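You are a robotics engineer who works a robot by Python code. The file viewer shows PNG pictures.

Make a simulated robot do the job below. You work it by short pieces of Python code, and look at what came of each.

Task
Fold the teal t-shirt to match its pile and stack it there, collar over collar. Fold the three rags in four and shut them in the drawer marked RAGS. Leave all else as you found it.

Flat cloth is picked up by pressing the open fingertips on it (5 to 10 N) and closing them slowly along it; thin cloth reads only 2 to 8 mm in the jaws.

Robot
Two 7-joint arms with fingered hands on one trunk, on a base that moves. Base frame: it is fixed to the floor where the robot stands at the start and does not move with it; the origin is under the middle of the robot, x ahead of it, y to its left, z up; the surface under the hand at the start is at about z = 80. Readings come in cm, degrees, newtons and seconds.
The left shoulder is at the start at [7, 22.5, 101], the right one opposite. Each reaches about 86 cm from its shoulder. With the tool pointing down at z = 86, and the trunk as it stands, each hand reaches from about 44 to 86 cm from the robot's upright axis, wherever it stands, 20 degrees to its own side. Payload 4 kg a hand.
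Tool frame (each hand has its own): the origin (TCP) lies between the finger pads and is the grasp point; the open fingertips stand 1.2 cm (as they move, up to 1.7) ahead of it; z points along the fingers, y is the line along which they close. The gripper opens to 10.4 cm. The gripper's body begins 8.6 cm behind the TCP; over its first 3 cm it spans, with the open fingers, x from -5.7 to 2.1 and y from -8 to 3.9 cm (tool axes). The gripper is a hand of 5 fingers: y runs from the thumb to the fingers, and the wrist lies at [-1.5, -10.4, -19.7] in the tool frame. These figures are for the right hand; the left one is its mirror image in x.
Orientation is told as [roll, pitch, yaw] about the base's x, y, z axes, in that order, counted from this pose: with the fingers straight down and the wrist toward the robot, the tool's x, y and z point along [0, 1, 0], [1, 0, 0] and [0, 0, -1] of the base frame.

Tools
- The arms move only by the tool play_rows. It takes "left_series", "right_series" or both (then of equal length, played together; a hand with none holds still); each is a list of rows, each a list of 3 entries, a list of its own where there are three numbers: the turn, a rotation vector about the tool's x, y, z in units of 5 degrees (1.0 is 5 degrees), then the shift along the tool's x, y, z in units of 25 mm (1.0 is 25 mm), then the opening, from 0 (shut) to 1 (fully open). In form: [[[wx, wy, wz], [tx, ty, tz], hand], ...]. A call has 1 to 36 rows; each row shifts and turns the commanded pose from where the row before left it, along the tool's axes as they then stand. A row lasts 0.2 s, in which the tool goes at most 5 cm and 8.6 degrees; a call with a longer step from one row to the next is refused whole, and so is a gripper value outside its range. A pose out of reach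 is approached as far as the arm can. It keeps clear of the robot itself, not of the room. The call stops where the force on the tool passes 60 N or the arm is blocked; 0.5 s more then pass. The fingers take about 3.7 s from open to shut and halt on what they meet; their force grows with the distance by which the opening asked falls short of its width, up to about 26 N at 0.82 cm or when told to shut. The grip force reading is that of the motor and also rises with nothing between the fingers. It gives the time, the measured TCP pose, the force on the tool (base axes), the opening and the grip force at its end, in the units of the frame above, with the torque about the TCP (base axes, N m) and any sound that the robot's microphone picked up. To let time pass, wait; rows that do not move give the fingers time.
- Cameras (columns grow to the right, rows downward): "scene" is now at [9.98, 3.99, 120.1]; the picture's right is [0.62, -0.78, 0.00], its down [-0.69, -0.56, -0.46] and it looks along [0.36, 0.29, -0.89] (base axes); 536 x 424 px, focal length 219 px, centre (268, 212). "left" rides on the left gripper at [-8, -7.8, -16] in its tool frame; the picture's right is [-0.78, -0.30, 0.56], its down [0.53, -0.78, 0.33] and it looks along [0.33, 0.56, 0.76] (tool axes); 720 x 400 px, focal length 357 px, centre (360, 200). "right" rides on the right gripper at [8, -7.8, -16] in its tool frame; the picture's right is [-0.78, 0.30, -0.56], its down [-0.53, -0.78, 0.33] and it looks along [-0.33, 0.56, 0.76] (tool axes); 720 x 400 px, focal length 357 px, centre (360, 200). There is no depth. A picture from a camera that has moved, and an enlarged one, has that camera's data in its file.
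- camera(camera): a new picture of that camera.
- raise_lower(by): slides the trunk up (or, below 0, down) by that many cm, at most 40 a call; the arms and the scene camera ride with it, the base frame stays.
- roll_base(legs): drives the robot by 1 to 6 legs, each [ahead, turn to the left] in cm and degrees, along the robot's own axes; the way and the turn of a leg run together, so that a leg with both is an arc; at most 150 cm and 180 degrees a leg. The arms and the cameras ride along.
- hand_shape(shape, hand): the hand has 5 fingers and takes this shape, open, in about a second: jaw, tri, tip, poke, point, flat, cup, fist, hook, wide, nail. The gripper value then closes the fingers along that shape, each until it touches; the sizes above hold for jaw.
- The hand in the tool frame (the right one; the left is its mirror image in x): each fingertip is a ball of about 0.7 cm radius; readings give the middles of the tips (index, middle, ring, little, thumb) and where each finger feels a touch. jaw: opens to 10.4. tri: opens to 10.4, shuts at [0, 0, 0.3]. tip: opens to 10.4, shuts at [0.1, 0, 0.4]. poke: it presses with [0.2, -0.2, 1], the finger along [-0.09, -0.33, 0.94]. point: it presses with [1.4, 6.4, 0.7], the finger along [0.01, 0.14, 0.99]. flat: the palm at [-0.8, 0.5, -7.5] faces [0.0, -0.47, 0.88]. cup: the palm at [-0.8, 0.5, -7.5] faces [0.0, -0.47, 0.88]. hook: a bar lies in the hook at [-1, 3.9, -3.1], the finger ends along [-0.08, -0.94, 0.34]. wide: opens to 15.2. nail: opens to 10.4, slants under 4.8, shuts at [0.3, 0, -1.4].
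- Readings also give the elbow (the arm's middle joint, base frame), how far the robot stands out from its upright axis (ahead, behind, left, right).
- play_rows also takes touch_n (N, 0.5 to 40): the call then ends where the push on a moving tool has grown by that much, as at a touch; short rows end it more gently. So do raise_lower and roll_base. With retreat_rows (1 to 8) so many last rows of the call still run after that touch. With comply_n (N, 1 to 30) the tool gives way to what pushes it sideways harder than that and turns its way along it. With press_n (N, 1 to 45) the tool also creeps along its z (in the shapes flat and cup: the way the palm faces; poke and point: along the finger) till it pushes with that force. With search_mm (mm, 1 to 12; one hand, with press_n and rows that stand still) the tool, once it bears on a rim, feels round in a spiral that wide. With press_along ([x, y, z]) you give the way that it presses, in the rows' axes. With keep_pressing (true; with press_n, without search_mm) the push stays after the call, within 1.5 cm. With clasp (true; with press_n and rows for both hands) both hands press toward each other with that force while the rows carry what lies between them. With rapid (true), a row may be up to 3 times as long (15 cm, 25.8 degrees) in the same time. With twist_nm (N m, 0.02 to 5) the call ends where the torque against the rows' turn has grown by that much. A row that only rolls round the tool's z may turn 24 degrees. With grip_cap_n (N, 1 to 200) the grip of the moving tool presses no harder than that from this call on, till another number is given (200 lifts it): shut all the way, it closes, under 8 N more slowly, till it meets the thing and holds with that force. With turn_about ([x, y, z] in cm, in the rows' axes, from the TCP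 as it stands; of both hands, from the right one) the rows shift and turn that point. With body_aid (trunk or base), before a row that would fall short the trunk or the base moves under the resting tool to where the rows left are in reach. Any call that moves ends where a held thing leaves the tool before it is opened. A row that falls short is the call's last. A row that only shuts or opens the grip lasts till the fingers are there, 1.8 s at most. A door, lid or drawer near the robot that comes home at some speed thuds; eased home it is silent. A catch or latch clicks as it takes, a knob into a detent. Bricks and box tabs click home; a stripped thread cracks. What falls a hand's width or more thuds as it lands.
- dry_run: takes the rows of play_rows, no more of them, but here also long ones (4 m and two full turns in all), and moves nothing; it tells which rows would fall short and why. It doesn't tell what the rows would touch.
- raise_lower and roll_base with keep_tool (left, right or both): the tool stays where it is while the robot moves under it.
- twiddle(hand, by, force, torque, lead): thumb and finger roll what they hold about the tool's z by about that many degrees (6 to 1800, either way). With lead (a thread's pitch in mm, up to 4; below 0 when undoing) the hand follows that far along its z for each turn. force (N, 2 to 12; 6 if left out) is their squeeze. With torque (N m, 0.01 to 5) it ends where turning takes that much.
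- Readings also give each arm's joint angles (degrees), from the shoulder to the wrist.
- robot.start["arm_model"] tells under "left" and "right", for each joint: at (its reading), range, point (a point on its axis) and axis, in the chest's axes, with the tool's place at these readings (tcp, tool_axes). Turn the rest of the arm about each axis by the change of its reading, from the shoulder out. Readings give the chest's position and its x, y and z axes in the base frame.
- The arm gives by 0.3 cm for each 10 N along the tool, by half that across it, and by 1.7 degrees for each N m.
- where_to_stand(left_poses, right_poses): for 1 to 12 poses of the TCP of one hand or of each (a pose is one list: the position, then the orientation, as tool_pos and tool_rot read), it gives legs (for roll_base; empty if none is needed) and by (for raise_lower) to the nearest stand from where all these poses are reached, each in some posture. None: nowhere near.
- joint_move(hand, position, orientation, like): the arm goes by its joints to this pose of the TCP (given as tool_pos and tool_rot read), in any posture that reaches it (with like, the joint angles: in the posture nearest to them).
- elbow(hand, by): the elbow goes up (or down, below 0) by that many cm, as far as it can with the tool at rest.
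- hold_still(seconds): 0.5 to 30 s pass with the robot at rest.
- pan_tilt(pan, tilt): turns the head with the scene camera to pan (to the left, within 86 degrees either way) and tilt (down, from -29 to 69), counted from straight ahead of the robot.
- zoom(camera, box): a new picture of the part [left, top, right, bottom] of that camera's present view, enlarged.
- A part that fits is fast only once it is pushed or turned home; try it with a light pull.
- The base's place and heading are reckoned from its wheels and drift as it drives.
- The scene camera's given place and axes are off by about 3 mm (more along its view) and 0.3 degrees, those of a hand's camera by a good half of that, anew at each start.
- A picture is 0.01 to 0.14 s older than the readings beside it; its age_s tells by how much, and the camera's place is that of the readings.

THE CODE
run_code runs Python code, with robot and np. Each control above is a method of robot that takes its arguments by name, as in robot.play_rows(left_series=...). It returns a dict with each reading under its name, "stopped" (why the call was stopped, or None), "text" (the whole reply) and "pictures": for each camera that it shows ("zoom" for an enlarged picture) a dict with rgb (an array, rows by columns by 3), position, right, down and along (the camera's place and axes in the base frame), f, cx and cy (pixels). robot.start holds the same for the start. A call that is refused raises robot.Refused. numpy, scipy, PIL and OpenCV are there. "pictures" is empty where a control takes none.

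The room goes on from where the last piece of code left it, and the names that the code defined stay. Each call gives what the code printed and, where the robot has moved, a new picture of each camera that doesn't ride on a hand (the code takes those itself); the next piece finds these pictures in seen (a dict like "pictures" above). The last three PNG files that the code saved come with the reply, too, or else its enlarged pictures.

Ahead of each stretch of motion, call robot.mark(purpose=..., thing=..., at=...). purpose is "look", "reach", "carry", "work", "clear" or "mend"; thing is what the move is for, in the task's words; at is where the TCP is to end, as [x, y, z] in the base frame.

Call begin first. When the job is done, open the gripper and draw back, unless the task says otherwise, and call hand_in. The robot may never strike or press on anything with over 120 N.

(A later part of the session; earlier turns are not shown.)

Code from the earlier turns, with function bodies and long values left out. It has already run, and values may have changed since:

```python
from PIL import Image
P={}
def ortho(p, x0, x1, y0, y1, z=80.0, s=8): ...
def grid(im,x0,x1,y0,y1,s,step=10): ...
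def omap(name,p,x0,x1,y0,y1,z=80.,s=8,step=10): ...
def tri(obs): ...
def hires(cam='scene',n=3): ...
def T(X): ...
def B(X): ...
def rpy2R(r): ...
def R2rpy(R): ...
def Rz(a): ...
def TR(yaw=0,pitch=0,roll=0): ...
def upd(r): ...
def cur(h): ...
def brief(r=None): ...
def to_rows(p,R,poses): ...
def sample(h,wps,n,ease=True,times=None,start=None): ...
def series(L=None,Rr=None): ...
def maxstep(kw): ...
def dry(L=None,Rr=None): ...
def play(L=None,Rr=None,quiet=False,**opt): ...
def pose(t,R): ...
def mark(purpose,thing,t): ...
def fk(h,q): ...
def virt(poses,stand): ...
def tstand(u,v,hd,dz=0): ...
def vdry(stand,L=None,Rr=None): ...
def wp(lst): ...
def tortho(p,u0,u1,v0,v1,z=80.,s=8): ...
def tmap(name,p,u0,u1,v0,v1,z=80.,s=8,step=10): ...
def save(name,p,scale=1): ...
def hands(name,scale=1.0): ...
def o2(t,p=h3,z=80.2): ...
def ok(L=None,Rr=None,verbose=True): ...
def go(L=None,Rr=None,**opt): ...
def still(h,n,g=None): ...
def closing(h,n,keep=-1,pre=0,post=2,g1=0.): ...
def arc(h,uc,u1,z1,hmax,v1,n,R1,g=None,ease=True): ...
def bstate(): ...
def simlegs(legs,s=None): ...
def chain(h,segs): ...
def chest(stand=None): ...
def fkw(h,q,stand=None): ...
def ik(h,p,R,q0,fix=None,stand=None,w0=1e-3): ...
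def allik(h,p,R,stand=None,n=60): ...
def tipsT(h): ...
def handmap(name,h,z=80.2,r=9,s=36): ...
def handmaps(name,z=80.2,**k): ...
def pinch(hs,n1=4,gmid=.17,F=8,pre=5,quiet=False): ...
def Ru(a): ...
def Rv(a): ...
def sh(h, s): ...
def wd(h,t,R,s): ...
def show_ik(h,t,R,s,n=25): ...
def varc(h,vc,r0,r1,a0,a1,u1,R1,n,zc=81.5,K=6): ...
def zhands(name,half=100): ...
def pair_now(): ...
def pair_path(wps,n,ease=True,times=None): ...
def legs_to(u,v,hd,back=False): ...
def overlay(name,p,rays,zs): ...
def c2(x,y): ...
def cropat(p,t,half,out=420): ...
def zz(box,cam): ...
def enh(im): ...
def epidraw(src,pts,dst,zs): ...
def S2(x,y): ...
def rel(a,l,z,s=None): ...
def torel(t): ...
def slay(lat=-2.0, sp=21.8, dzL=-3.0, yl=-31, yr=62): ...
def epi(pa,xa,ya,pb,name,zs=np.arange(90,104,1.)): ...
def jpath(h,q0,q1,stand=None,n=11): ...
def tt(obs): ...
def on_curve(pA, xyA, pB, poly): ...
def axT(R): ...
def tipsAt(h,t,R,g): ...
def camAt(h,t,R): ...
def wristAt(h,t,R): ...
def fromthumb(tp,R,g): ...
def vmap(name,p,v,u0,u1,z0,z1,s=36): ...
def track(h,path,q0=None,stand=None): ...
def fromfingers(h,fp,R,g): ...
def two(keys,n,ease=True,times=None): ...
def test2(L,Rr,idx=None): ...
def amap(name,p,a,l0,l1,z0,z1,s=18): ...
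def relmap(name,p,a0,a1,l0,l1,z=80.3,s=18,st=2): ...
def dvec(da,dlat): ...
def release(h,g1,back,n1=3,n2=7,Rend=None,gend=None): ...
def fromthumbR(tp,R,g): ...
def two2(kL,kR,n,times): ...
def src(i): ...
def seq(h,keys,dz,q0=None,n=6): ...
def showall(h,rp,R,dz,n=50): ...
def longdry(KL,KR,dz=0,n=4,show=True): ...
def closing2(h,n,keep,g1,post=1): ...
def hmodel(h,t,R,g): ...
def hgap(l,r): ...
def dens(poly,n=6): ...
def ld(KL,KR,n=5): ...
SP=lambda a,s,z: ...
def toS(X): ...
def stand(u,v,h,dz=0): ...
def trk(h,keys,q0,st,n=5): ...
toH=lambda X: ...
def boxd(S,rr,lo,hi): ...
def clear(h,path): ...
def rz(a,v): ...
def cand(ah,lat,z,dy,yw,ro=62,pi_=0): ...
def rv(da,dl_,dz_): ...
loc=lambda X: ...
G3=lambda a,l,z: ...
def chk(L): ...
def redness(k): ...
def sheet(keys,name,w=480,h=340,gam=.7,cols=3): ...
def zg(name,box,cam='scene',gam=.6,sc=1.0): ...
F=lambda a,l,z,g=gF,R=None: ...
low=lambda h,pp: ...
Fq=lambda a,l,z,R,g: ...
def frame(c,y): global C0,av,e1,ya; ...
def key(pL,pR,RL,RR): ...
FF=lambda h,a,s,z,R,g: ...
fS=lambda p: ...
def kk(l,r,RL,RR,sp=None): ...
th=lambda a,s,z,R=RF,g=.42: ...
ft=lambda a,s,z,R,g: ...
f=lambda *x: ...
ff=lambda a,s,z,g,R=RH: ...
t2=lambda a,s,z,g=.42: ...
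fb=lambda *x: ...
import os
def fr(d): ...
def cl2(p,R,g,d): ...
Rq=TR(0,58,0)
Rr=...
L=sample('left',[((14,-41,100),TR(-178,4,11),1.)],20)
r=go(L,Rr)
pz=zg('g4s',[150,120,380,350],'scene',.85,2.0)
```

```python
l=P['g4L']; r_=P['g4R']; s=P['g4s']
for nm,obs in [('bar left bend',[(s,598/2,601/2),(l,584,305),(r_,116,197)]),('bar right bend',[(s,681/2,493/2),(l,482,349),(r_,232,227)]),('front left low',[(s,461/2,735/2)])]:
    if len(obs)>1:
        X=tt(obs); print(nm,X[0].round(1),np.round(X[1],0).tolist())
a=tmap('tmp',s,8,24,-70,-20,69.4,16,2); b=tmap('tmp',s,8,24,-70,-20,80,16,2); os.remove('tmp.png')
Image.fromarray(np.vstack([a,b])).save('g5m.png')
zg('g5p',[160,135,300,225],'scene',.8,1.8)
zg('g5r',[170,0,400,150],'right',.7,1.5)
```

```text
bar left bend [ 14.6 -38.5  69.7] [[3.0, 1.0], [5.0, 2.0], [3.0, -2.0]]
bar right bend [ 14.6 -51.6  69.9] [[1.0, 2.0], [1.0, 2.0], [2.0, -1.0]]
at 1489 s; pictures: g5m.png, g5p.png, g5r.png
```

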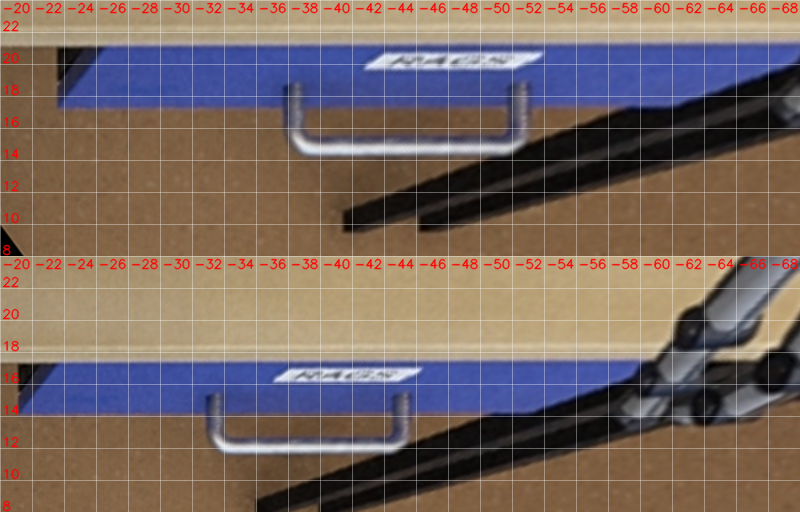

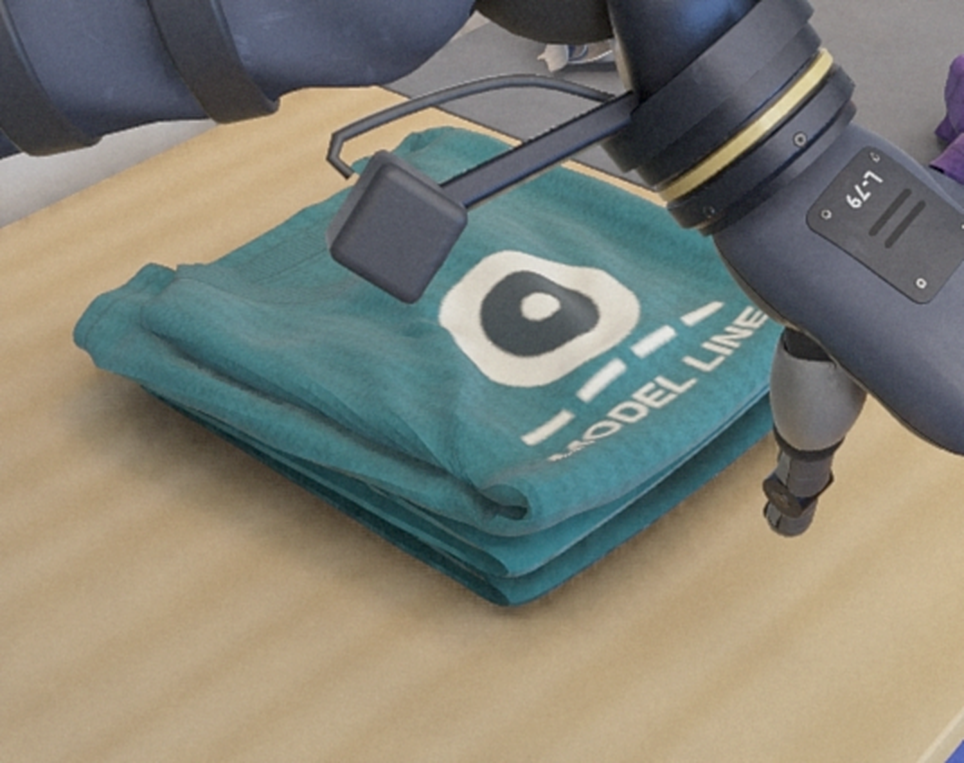

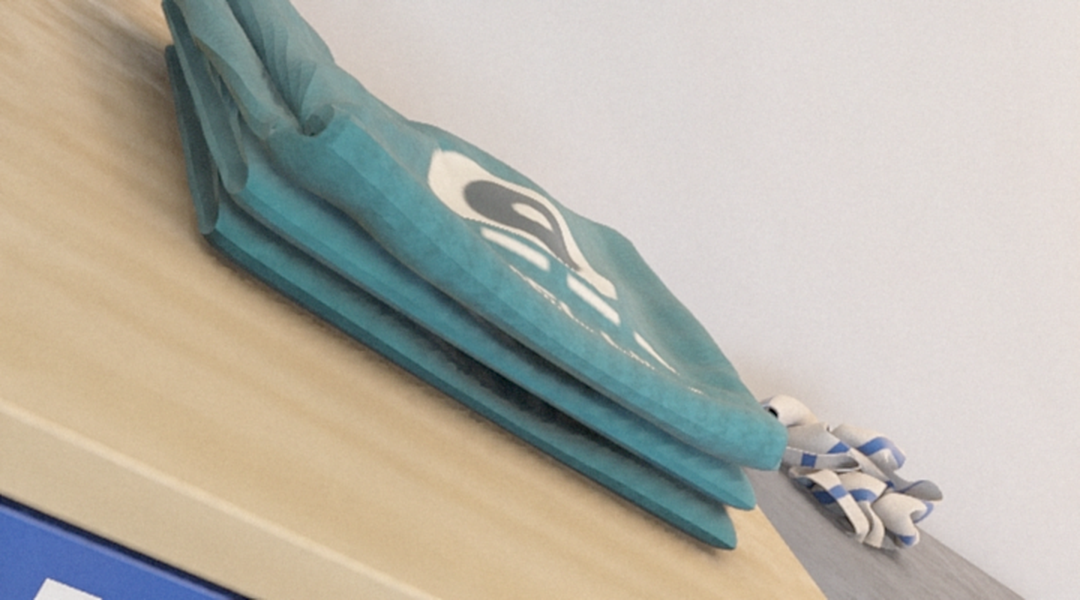

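Request:
hand_in()

```text
Handed in.
```

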